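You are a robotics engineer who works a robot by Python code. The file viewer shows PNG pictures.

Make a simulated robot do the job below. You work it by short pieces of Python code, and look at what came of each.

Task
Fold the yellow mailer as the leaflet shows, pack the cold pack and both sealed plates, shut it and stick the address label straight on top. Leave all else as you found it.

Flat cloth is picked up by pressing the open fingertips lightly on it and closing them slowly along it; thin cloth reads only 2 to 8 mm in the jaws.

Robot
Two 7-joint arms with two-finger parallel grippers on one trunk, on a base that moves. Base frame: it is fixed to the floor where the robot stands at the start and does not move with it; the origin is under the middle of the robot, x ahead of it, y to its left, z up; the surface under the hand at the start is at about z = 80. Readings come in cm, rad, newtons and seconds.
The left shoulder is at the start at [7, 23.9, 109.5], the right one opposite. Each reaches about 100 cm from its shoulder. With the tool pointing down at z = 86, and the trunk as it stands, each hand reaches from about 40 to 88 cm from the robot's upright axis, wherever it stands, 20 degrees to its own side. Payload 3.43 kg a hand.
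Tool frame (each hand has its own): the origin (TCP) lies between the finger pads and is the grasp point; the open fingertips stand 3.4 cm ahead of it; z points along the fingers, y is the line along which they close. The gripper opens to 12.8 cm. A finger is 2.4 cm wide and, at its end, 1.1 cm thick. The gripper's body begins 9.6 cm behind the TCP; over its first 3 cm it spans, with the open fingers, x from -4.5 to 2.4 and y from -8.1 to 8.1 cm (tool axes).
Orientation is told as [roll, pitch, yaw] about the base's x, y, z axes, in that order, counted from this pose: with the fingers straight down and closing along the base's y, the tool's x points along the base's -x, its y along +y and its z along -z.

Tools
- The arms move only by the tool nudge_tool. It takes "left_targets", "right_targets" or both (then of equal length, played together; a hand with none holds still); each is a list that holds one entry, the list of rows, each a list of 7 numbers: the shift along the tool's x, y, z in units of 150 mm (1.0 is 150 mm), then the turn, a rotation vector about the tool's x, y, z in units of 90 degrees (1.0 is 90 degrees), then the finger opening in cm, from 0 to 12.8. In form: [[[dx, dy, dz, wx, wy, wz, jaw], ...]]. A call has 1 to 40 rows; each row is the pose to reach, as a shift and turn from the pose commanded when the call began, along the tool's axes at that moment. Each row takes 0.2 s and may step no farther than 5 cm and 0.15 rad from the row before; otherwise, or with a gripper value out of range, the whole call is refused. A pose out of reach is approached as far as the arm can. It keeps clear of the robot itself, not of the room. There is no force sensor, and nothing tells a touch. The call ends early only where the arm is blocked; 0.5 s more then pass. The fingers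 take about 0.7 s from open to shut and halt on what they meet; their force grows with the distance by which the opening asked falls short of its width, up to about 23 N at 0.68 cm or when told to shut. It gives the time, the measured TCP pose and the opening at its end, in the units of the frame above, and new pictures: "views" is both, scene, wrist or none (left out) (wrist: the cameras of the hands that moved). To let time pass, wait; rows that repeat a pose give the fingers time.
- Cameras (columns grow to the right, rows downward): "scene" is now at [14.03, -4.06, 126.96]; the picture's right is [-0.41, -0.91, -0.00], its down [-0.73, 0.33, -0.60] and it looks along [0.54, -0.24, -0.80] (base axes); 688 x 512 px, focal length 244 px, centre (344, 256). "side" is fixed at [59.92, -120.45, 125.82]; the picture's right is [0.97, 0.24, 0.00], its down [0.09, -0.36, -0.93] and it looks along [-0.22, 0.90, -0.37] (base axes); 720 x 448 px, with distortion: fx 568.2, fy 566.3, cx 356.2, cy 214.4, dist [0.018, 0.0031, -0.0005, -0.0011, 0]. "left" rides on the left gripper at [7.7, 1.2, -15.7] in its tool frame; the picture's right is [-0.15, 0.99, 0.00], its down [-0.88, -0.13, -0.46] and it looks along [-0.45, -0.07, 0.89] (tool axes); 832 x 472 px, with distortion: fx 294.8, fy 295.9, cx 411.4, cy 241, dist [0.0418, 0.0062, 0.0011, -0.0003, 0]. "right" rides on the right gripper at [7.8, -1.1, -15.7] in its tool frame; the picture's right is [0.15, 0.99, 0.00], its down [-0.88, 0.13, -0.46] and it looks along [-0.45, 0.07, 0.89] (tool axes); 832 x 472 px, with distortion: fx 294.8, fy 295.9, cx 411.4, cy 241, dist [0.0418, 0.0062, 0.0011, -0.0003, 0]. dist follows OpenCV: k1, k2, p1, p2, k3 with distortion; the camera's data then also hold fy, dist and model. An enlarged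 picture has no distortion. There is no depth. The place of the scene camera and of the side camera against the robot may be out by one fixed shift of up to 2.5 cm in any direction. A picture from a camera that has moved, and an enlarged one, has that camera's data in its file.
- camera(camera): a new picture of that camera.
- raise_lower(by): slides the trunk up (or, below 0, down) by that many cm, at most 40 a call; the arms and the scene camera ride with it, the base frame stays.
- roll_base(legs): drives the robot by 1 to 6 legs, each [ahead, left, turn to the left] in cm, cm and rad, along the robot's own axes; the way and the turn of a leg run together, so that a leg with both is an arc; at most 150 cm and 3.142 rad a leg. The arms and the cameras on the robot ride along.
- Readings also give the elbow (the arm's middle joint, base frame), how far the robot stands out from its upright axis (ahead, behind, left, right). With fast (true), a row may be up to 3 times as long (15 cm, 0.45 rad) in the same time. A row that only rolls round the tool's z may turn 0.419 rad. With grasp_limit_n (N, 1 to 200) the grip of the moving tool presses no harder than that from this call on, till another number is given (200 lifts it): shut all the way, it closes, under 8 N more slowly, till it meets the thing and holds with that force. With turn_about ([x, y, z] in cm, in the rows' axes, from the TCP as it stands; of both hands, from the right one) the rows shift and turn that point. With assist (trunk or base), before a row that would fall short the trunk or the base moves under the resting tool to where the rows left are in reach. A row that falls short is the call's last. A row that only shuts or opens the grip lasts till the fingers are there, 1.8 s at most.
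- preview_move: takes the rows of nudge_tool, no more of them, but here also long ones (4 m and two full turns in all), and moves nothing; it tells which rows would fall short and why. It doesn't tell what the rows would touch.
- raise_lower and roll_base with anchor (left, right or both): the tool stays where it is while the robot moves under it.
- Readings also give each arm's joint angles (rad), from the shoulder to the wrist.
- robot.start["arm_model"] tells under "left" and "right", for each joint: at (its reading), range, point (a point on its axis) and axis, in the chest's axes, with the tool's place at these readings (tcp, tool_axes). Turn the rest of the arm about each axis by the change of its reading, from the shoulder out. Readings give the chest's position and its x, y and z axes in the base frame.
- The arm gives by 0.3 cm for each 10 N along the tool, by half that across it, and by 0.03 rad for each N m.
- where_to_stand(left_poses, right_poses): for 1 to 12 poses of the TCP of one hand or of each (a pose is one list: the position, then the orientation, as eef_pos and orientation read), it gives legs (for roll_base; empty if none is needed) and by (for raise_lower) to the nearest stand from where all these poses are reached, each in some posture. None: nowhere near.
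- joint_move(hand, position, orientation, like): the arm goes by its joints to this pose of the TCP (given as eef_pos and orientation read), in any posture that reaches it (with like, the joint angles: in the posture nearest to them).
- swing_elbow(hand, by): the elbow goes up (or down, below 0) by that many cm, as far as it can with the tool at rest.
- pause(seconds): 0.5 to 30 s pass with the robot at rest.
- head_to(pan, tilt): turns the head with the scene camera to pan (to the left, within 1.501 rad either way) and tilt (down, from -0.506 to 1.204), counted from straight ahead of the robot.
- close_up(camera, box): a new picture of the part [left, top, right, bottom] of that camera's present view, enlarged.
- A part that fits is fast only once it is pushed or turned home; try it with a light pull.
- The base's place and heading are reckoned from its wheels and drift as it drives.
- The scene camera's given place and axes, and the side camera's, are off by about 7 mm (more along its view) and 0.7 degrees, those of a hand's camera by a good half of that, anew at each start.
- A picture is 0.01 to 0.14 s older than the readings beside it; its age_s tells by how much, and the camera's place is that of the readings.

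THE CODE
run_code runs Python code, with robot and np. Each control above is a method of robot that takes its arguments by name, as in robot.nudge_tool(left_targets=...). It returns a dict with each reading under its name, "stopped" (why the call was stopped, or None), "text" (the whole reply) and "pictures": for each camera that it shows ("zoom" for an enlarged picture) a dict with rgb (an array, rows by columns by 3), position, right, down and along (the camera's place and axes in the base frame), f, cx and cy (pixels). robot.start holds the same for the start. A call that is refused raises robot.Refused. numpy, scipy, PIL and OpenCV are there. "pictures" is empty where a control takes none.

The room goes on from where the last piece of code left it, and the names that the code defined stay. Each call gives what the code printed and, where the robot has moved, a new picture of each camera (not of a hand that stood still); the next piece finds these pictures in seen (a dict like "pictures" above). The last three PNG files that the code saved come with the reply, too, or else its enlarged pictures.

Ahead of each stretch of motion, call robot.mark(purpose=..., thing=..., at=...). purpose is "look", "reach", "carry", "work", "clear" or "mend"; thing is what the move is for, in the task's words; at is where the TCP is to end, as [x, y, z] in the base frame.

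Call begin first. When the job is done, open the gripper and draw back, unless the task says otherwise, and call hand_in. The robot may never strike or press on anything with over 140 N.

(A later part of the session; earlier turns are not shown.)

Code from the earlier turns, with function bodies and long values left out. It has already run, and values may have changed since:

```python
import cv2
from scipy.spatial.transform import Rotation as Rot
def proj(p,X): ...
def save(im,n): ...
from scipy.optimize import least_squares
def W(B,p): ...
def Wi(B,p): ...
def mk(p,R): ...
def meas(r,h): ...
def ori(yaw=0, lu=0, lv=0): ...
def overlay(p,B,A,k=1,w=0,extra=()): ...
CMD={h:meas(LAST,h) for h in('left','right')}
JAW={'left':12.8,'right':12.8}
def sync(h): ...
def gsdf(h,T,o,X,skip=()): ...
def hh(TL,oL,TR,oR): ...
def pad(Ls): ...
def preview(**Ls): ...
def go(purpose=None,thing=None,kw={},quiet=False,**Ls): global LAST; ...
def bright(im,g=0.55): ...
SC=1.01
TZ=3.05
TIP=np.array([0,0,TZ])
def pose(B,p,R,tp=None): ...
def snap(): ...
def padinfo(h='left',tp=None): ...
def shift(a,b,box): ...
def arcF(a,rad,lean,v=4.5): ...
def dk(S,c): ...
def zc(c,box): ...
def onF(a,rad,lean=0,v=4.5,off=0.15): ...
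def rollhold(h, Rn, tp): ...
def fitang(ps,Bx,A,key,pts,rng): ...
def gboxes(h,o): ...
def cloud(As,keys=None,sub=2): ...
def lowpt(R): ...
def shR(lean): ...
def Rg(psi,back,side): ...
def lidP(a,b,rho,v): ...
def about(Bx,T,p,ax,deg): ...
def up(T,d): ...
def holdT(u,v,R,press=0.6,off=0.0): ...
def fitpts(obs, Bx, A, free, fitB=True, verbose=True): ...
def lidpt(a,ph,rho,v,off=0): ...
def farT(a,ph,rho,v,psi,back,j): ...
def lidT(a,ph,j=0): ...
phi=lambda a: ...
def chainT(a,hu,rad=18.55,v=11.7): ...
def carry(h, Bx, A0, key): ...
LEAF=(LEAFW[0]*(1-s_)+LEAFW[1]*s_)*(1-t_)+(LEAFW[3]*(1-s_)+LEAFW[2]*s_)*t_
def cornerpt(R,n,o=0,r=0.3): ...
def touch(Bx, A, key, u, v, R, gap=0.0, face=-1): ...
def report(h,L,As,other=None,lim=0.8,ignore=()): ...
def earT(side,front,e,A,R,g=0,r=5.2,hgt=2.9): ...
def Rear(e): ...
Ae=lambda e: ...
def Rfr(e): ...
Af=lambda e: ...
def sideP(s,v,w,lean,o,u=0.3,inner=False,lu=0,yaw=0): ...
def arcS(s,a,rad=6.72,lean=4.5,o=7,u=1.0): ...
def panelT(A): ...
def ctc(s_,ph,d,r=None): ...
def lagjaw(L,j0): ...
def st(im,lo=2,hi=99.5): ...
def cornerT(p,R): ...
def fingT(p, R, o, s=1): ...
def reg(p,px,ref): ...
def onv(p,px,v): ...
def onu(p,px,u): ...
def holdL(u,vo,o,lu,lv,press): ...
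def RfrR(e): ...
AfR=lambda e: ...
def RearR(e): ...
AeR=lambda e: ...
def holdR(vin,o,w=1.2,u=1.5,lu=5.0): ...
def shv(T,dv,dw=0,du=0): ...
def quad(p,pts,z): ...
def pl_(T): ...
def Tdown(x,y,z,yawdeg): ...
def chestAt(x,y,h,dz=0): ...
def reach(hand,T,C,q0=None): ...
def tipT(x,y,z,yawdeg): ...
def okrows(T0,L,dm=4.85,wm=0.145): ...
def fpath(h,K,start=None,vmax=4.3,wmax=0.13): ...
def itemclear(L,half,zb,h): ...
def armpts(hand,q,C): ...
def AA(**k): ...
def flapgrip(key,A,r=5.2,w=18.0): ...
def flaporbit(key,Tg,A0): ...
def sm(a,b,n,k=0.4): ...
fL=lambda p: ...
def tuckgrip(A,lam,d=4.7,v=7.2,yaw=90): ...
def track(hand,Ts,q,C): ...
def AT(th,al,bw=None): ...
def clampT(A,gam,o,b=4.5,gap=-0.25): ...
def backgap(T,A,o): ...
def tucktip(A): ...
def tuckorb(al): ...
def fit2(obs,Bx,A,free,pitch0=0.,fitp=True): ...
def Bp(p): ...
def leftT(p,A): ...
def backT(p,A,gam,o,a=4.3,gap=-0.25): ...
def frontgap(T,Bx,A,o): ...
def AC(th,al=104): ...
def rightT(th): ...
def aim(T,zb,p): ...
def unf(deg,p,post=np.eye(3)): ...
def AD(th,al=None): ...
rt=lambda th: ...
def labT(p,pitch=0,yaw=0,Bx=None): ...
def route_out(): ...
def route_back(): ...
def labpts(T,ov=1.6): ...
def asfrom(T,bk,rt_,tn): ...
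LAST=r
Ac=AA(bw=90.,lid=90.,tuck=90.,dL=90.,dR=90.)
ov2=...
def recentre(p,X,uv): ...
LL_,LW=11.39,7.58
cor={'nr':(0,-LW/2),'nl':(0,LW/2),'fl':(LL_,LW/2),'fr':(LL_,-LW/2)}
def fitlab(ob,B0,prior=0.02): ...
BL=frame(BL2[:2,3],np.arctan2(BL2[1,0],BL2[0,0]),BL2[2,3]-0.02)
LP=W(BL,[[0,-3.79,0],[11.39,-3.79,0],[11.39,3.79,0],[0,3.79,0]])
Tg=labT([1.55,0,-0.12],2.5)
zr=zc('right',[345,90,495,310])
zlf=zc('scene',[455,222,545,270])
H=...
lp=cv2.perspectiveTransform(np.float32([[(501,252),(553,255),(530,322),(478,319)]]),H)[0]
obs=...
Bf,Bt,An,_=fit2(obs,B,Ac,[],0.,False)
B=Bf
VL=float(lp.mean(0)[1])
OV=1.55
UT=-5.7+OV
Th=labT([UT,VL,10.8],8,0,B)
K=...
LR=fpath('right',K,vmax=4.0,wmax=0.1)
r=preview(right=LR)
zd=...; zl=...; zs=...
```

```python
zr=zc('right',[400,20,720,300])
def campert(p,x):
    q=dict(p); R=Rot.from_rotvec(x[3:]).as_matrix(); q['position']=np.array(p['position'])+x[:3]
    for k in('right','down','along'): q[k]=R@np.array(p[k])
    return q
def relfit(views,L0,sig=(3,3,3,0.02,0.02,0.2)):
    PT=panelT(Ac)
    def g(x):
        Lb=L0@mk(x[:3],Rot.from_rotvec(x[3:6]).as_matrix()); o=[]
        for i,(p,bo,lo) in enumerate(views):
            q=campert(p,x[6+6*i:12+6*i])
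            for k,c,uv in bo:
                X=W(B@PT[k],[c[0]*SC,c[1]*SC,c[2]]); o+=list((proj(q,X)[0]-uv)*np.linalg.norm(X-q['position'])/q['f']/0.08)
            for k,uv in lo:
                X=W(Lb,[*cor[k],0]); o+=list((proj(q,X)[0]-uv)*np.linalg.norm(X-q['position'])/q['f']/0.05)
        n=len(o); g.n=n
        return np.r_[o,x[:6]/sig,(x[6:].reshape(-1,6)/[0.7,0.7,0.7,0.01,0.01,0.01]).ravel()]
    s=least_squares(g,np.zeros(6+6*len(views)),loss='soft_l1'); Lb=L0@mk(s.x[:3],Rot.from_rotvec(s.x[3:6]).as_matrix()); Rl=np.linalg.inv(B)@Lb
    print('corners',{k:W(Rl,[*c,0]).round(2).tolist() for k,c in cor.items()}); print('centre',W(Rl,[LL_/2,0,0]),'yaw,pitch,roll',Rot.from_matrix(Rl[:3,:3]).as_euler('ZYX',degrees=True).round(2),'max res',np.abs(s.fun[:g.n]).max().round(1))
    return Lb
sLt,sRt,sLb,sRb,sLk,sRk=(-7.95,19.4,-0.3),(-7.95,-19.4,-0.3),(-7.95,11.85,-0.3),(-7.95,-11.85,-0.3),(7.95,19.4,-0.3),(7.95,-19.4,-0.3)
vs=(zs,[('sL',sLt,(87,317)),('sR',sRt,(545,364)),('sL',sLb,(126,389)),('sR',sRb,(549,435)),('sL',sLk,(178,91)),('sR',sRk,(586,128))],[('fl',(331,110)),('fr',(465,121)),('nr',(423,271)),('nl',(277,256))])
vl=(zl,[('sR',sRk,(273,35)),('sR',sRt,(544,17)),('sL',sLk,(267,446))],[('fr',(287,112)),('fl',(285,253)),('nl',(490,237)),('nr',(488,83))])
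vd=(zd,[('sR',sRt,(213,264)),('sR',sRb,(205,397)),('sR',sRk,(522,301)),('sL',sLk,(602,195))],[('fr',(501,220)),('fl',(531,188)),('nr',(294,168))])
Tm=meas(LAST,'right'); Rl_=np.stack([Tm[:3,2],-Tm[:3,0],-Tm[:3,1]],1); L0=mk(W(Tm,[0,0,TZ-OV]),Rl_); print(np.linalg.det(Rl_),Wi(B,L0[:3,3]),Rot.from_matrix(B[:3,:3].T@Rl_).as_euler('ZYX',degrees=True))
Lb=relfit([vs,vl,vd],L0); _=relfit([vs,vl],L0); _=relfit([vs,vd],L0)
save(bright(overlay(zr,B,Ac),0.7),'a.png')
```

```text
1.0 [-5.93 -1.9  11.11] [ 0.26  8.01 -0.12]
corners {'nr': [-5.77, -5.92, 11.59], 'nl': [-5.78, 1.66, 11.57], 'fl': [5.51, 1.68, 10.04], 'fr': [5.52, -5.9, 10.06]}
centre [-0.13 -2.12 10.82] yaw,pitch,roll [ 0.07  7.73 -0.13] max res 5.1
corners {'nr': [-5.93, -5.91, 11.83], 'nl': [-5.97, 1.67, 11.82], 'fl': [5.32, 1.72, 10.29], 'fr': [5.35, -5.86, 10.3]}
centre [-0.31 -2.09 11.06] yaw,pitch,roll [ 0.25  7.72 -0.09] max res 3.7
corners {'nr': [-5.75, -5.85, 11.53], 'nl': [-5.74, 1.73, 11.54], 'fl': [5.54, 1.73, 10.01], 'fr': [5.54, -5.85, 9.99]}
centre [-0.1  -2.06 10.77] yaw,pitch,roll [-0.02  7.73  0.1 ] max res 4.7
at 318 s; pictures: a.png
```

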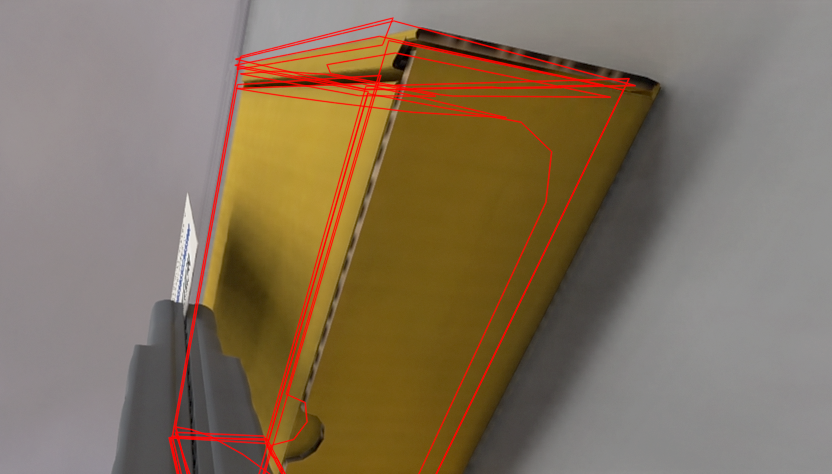

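```python
sync('right'); sync('left'); JAW['left']=0
Rl=np.linalg.inv(B)@Lb; GLab=np.linalg.inv(Lb)@CMD['right']
def labpose(pitch,far_w,far_u=5.55,v=-2.0):
    R=Rot.from_euler('y',pitch,degrees=True).as_matrix()
    return B@mk(np.array([far_u,v,far_w])-R@[LL_,0,0],R)
Tl=labpose(10,7.55)@GLab
print(Wi(B,W(Tl,TIP)))
LR=fpath('right',[(Tl,0)],vmax=0.55)
Rv=ori(90,0,0)
LL=fpath('left',[(pose(B,[-1,3,14.5],ori(93,0,16)),0),(pose(B,[5.2,-1.8,10.8],ori(90,0,2)),0),(pose(B,[5.4,-2,7.95],Rv),0)],vmax=2.6)
print(len(LR),len(LL),min(hh(TL,0,TR,0)[0] for (TL,a),(TR,b) in zip(*pad({'l':LL,'r':LR}).values())))
r=preview(left=LL,right=LR)
if 'every row' in r['text']:
    go('carry','address label',right=LR,left=LL)
    S=snap(); zs=zc('scene',[250,215,355,295]); zr=zc('right',[380,60,560,280]); zd=zc('side',[465,115,565,185])
    save(bright(zs['rgb'],0.7),'a.png'); save(bright(zr['rgb'],0.7),'b.png'); save(bright(zd['rgb'],0.7),'c.png')
```

```text
[-4.32 -1.77  8.79]
5 10 5.73
every row is in reach
t 321.0 rows 10 chest z 137.8
right tip(box) [-4.52 -1.81  8.77] meas-cmd [-0.21 -0.04 -0.01] rot [ 0.04 -0.15 -0.08] jaw 0.0 q [ 0.59 -0.15 -1.6   1.22 -0.79 -1.57  0.19]
left tip(box) [ 5.18 -2.05  8.05] meas-cmd [-0.22 -0.05  0.1 ] rot [0.23 0.   0.1 ] jaw 0.0 q [ 1.5   0.27 -2.14  1.14 -1.38  1.01 -0.86]
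at 321 s; pictures: scene, right, left, side, a.png, b.png, c.png
```

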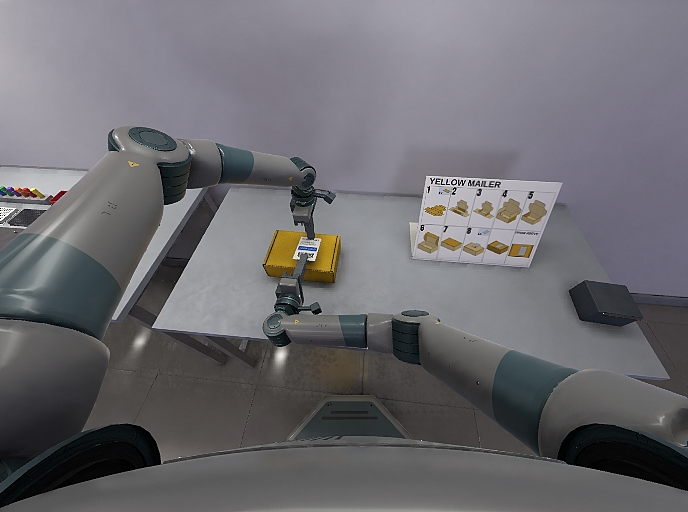

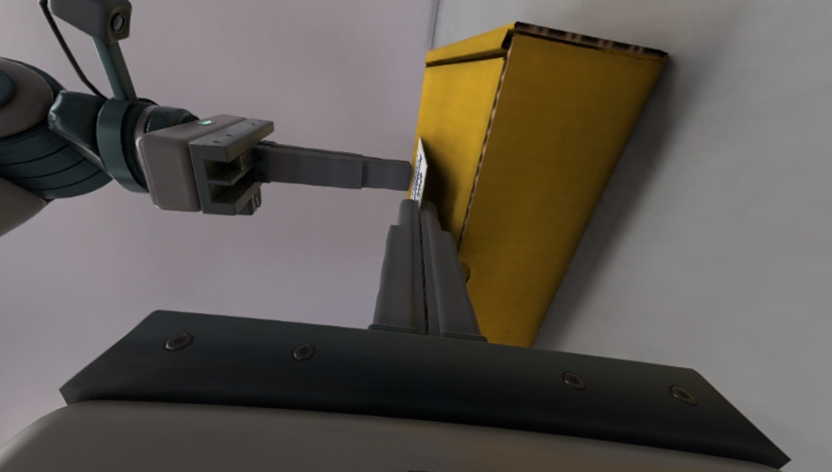

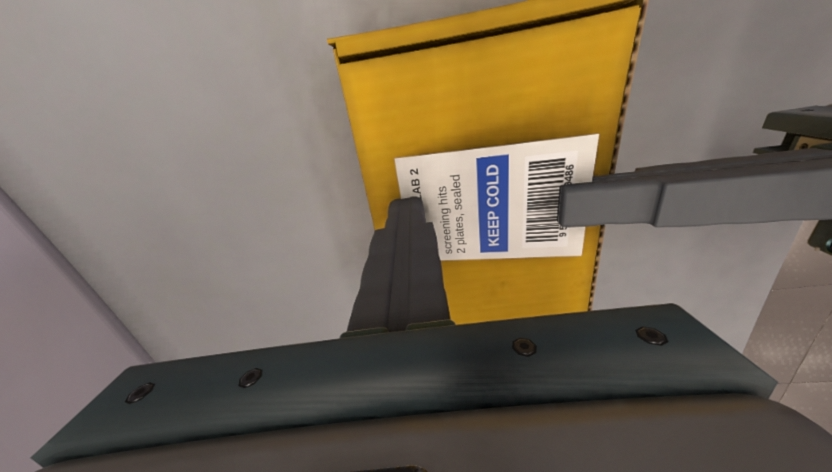

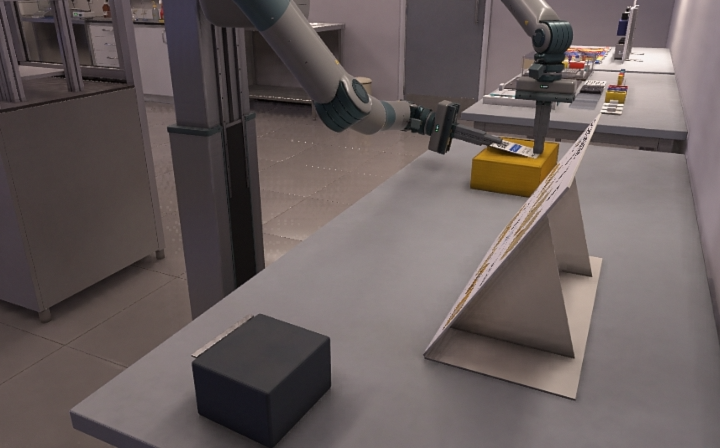

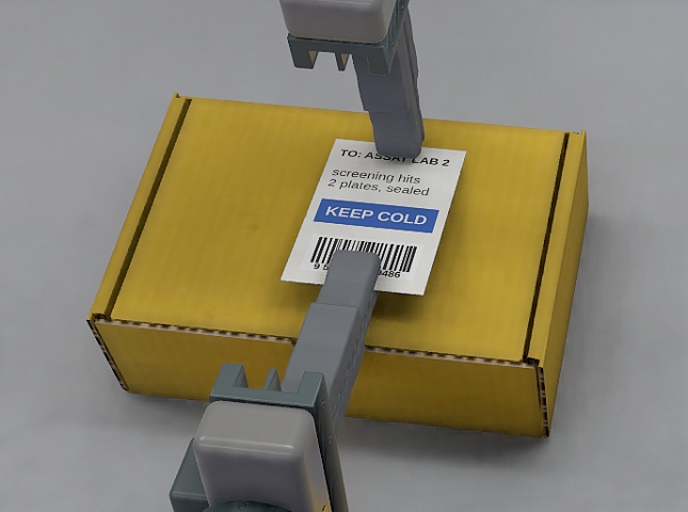

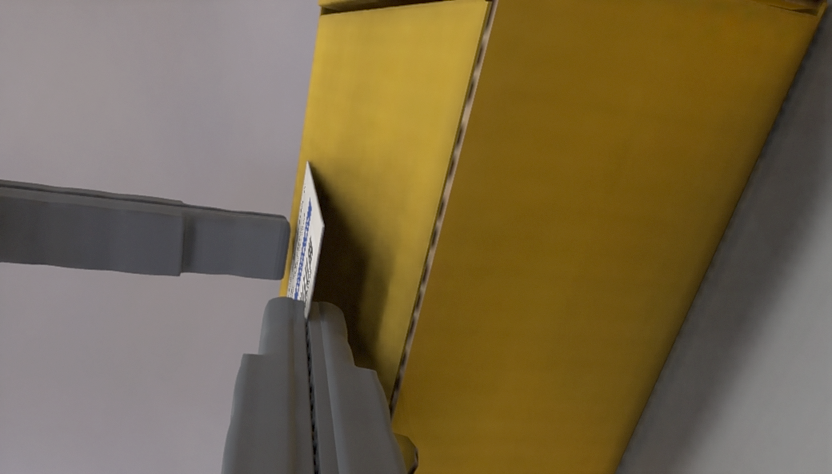

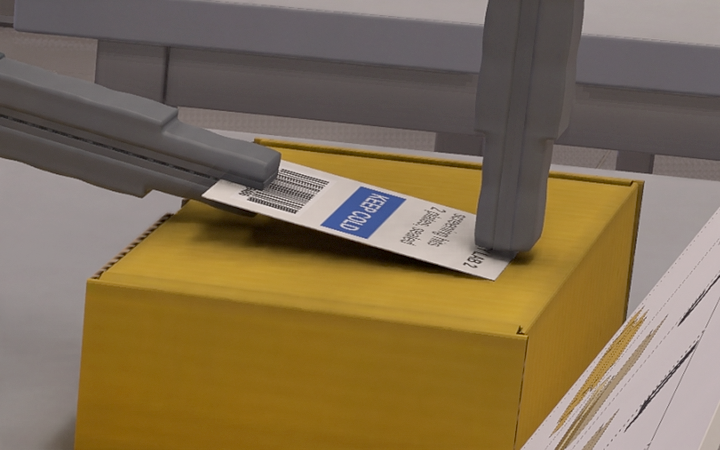

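```python
TL=CMD['left']; TR=CMD['right']
LL=[(shv(TL,0,-0.35,-0.1),0),(shv(TL,0,-0.65,-0.1),0)]+[(shv(TL,0,-0.68,-0.1),0)]*5+[(shv(TL,0,-0.85,-0.1),0)]*4
LR=[(TR,0)]*3+[(shv(TR,0,0.2,0),0.8),(shv(TR,0,0.25,0),0.8),(shv(TR,0,0.25,-0.7),0.8),(shv(TR,0,0.25,-1.6),0.8),(shv(TR,0,0.3,-2.8),0.8),(shv(TR,-0.5,0.7,-4.5),0.8),(shv(TR,-1.5,1.3,-6),0.8),(shv(TR,-2.5,1.8,-7),0.8)]
r=preview(left=LL,right=LR)
if 'every row' in r['text']:
    go('work','address label',left=LL,right=LR)
    S=snap(); zs=zc('scene',[250,215,355,295]); zr=zc('right',[380,60,560,280]); zd=zc('side',[465,115,565,185])
    save(bright(zs['rgb'],0.7),'a.png'); save(bright(zr['rgb'],0.7),'b.png'); save(bright(zd['rgb'],0.7),'c.png')
```

```text
every row is in reach
t 323.6 rows 11 chest z 137.44
left tip(box) [ 5.13 -1.95  7.48] meas-cmd [-0.17  0.05  0.38] rot [0.23 0.11 0.1 ] jaw 0.0 q [ 1.49  0.26 -2.14  1.13 -1.38  1.01 -0.86]
right tip(box) [-11.41  -4.39  10.59] meas-cmd [-0.09 -0.12  0.  ] rot [-0.02 -0.09  0.15] jaw 0.77 q [ 0.54 -0.09 -1.67  1.47 -0.83 -1.75  0.1 ]
at 324 s; pictures: scene, right, left, side, a.png, b.png, c.png
```

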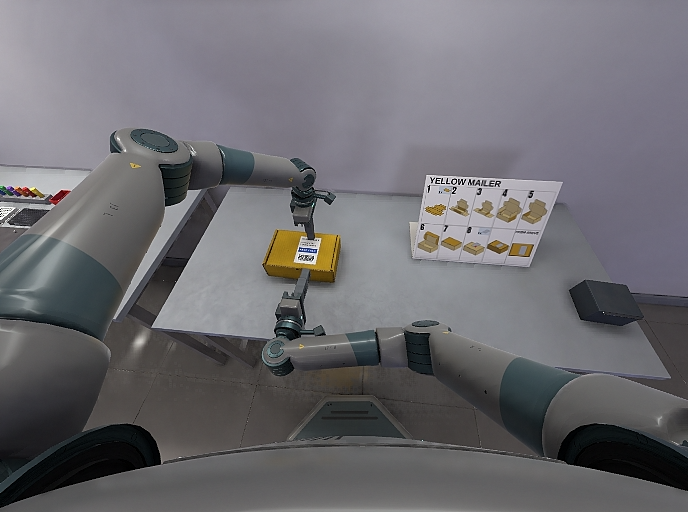

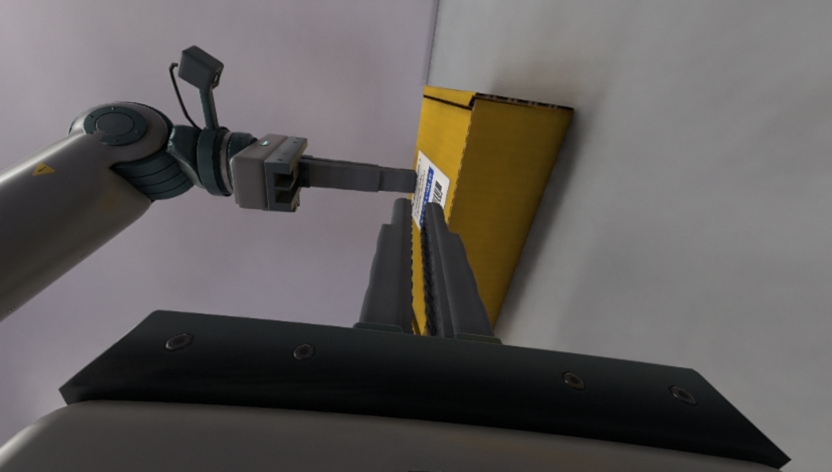

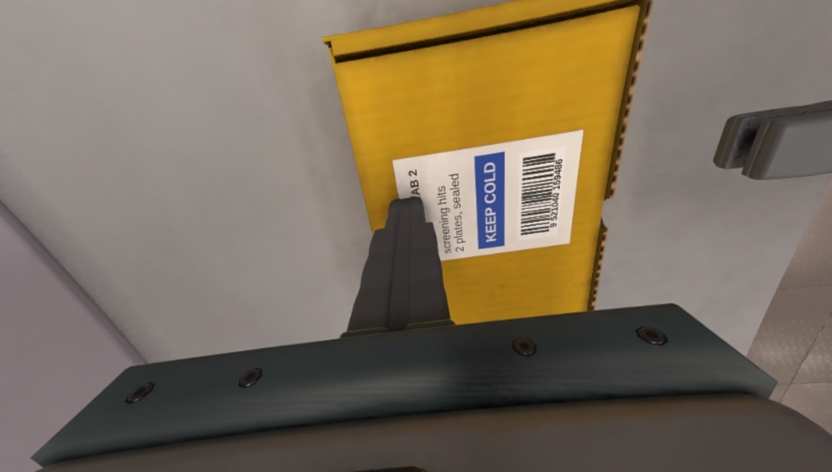

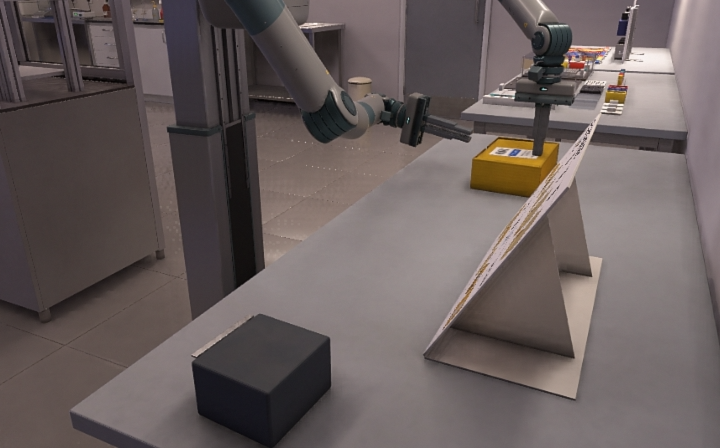

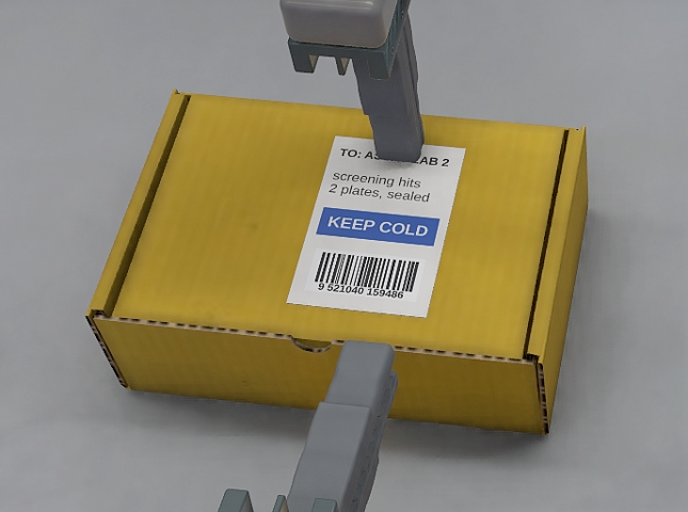

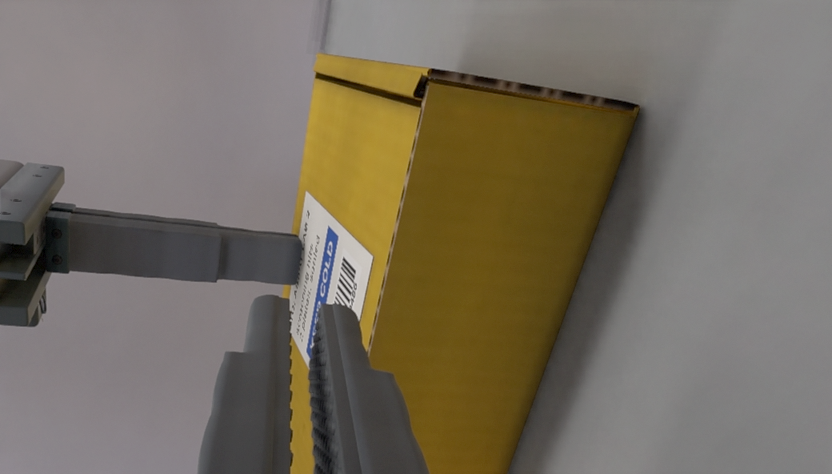

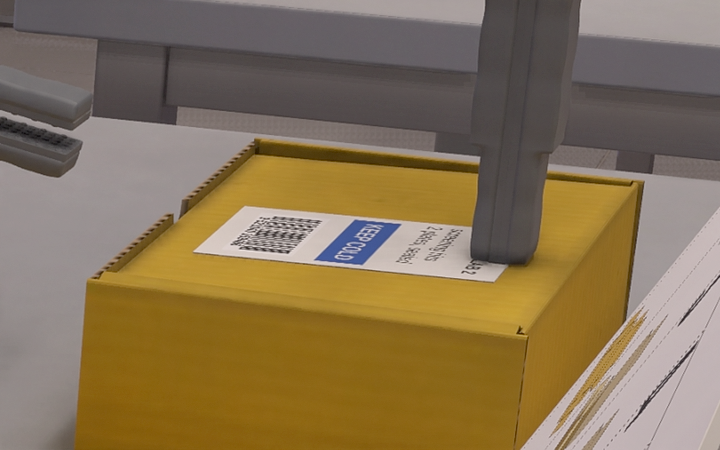

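```python
def LP_(u,w): return pose(B,[u,-2.0,w],Rv)
LL=[(LP_(5.25,7.75),0),(LP_(4.0,8.6),0),(LP_(1.6,8.7),0),(LP_(0.15,8.0),0),(LP_(0.1,7.3),0)]+[(LP_(0.1,6.92),0)]*4
LL+=[(LP_(0.1,7.7),0),(LP_(-1.2,8.5),0),(LP_(-3.0,8.5),0),(LP_(-3.95,7.9),0),(LP_(-4.0,7.2),0)]+[(LP_(-4.0,6.85),0)]*3
LR=fpath('right',[(pose(B,[-13,-16,13.5],ori(90,-76)),4),(pose(B,[-13,-30,16],ori(90,-68)),7)],vmax=2.6)
print(len(LL),len(LR),min(hh(TL_,0,TR_,b)[0] for (TL_,a),(TR_,b) in zip(*pad({'l':LL,'r':LR}).values())),min(gsdf('right',T,j,LEAF)[0] for T,j in LR))
r=preview(left=LL,right=LR)
if 'every row' in r['text'] and okrows(CMD['left'],LL):
    go('work','address label',left=LL,right=LR)
    S=snap(); zs=zc('scene',[250,215,355,295]); zd=zc('side',[465,115,565,185])
    save(bright(zs['rgb'],0.7),'a.png'); save(bright(zd['rgb'],0.7),'c.png')
```

```text
17 13 9.68 25.07
every row is in reach
t 328.0 rows 17 chest z 137.53
left tip(box) [-4.09 -1.98  7.16] meas-cmd [-0.09  0.02  0.31] rot [ 0.23 -0.11  0.1 ] jaw 0.0 q [ 1.54  0.4  -2.18  1.55 -1.6   0.95 -0.54]
right tip(box) [-13.02 -29.99  15.9 ] meas-cmd [-0.02  0.01 -0.1 ] rot [ 0.06 -0.35  0.1 ] jaw 6.99 q [ 0.37  0.51 -1.41  2.29 -0.76 -1.74 -0.19]
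at 328 s; pictures: scene, right, left, side, a.png, c.png
```

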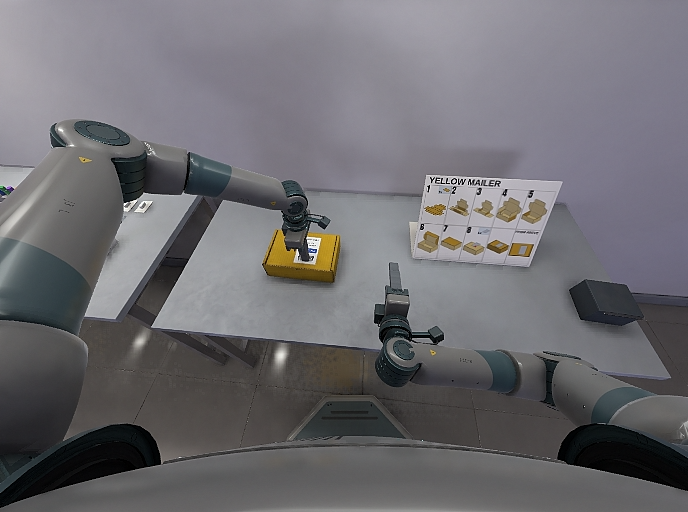

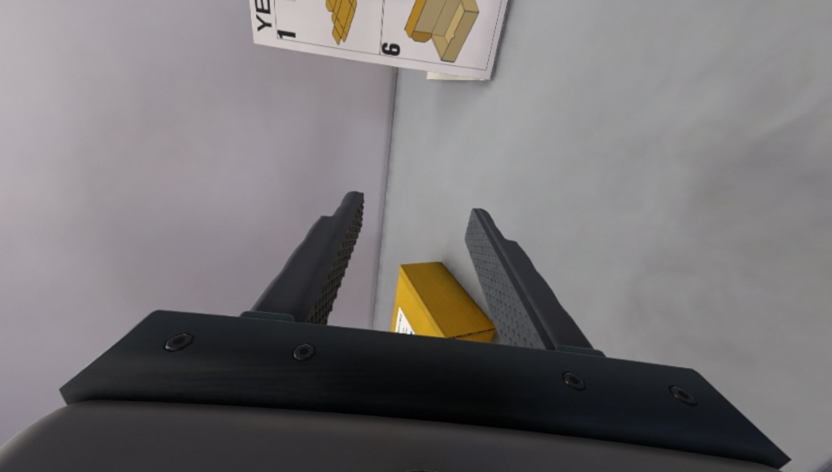

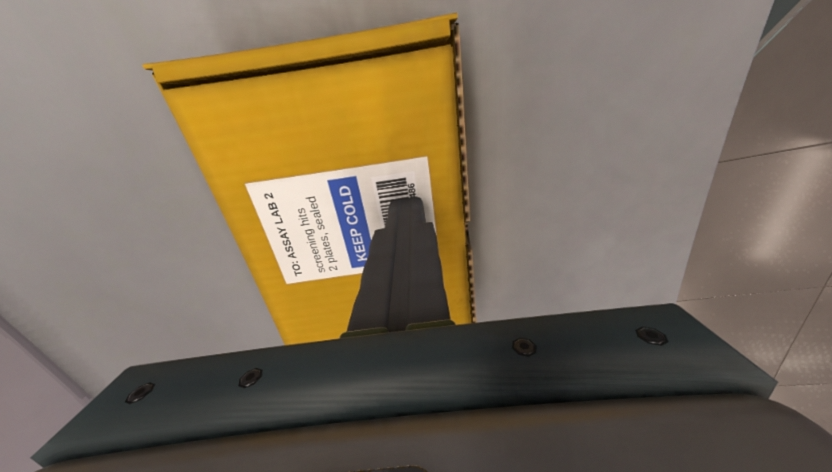

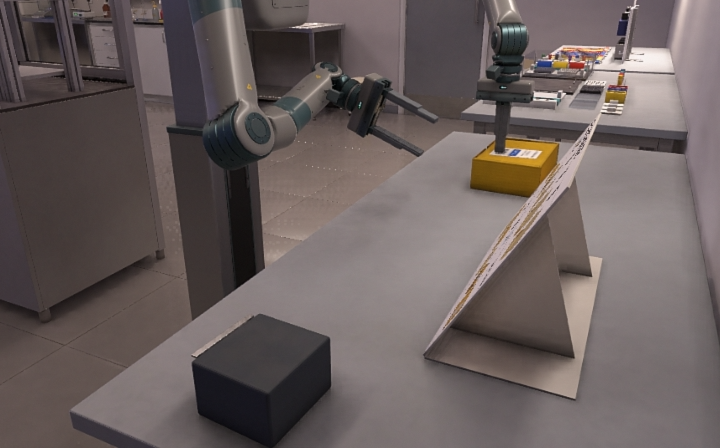

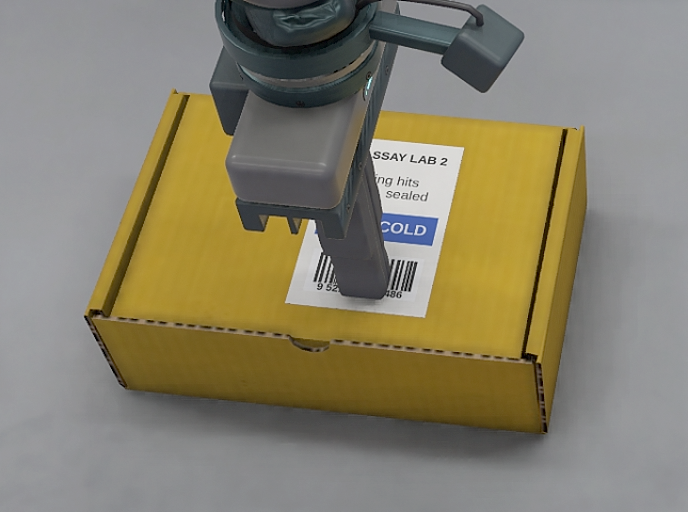

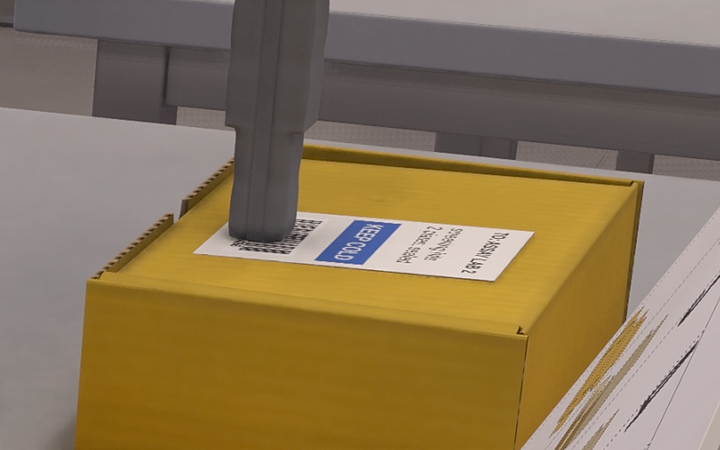

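```python
LL=[(LP_(-4.0,7.6),0),(LP_(-4.0,9.2),0)]
LL+=fpath('left',[(pose(B,[-5,4,15],ori(90,0,6)),4),(pose(B,[-8,22,22],ori(90,0,18)),7)],start=LL[-1],vmax=3.6)
r=preview(left=LL)
if 'every row' in r['text'] and okrows(CMD['left'],LL):
    go('clear','mailer',left=LL)
    S=snap(); zs=zc('scene',[250,215,355,295]); zd=zc('side',[465,125,565,200]); zl=zc('left',[250,0,480,200])
    save(bright(zs['rgb'],0.7),'a.png'); save(bright(zl['rgb'],0.8),'b.png'); save(bright(zd['rgb'],0.7),'c.png')
```

```text
every row is in reach
t 331.0 rows 12 chest z 137.53
left tip(box) [-8.09 22.09 22.09] meas-cmd [-0.09  0.09  0.09] rot [-0.16  0.11  0.01] jaw 6.97 q [ 1.69  1.03 -2.01  1.54 -1.17  1.15 -1.33]
at 331 s; pictures: scene, left, side, a.png, b.png, c.png
```

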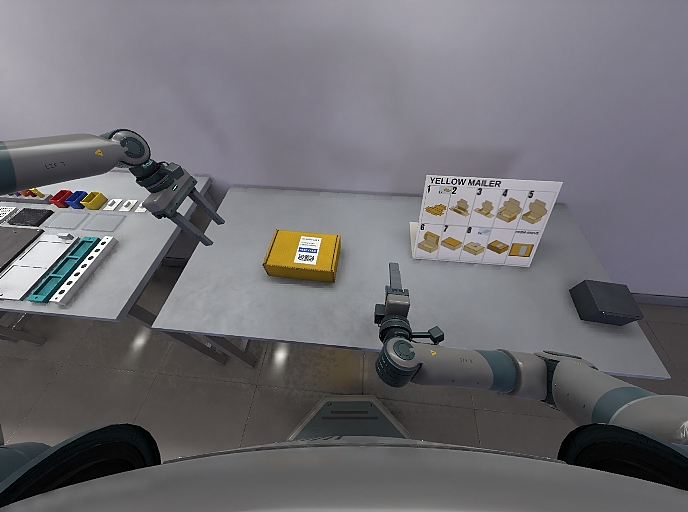

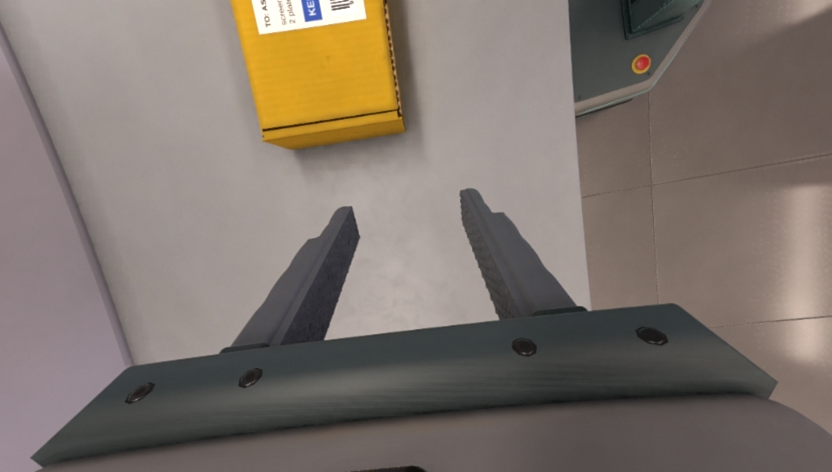

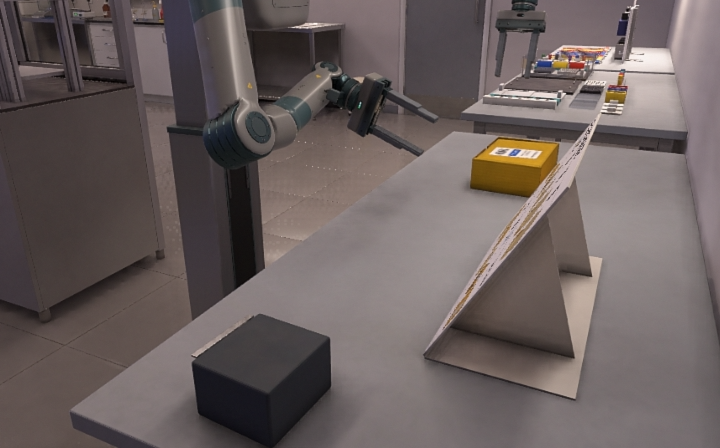

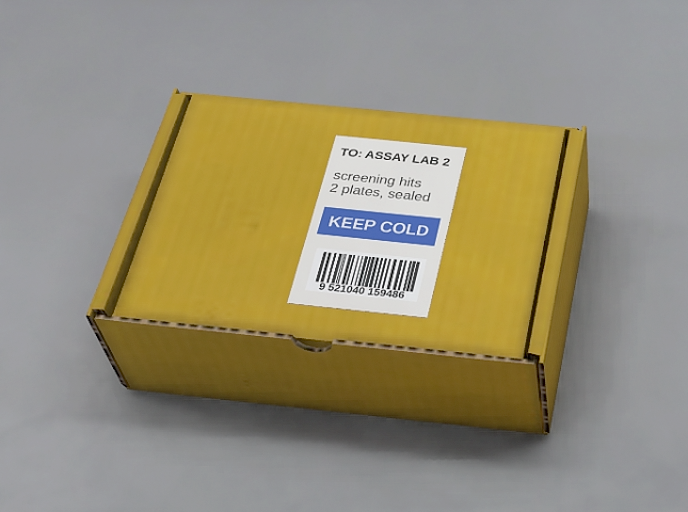

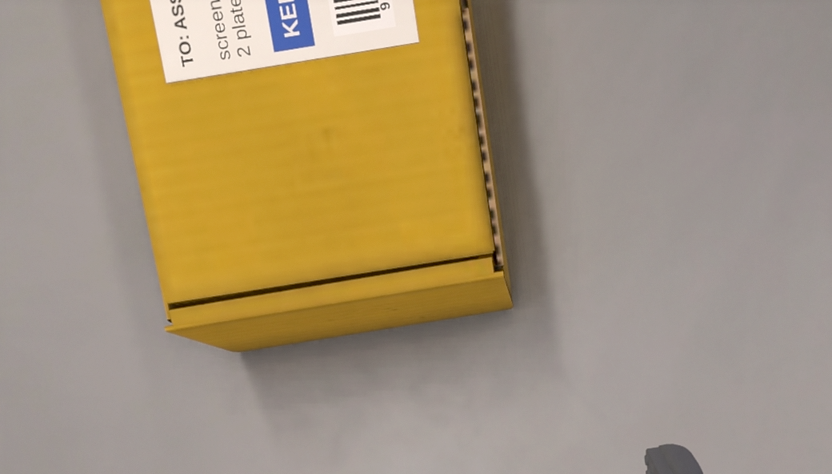

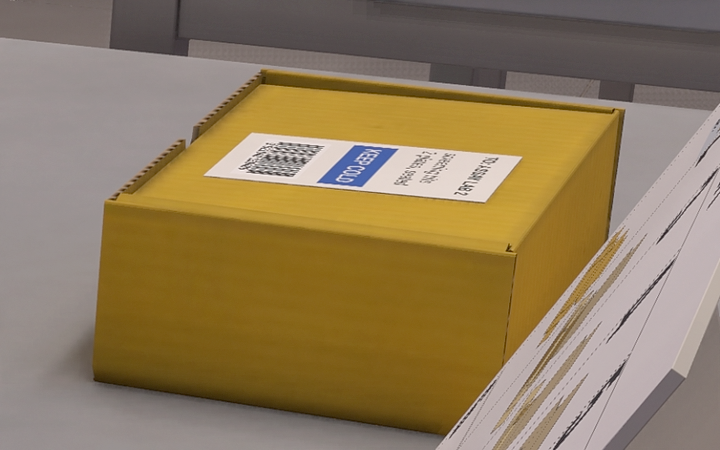

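```python
vs=(zs,[('sL',sLt,(87,316)),('sR',sRt,(545,363)),('sL',sLb,(126,388)),('sR',sRb,(549,434)),('sL',sLk,(178,90)),('sR',sRk,(586,127))],[('fl',(336,135)),('fr',(466,147)),('nr',(428,317)),('nl',(287,302))])
vd=(zd,[('sR',sRt,(105,202)),('sR',sRb,(94,381)),('sR',sRk,(517,254)),('sL',sLk,(624,109))],[('fr',(489,202)),('fl',(522,157)),('nr',(204,176)),('nl',(252,133))])
_=relfit([vs,vd],labpose(0,7.4),sig=(3,3,3,0.02,0.05,0.2))
s0=robot.start['pictures']['side']['rgb']; s1=S['side']['rgb']
save(np.vstack([bright(s0,0.7),bright(s1,0.7)]),'a.png')
print(LAST['left_opening'],LAST['right_opening'])
```

```text
corners {'nr': [-5.76, -5.66, 7.18], 'nl': [-5.77, 1.92, 7.2], 'fl': [5.61, 1.93, 7.56], 'fr': [5.62, -5.65, 7.54]}
centre [-0.08 -1.86  7.37] yaw,pitch,roll [ 0.07 -1.79  0.18] max res 4.1
6.97 6.99
at 331 s; pictures: a.png
```

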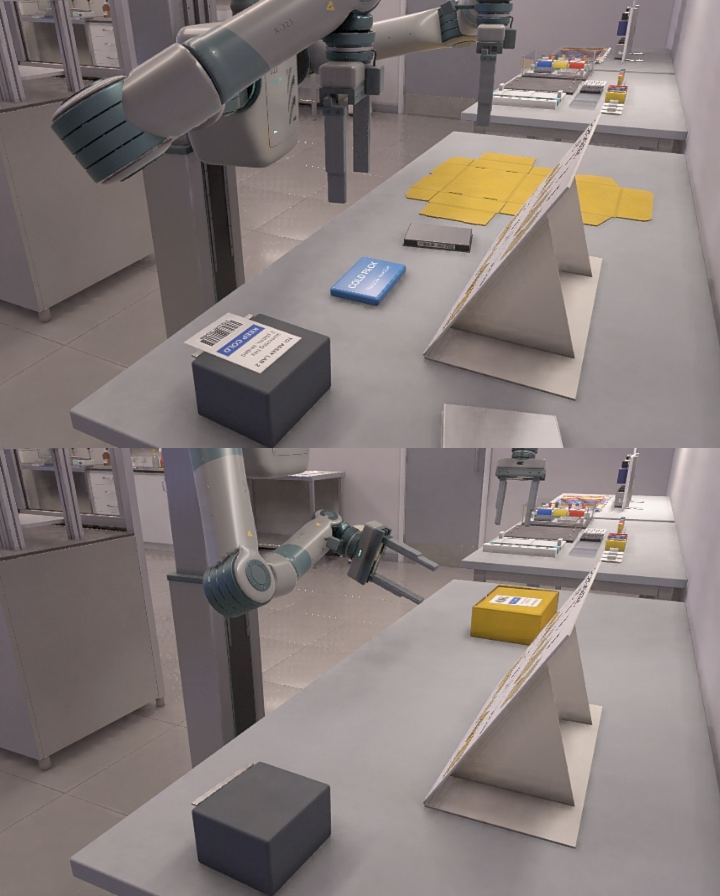

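Request:
hand_in()

```text
Handed in.
```

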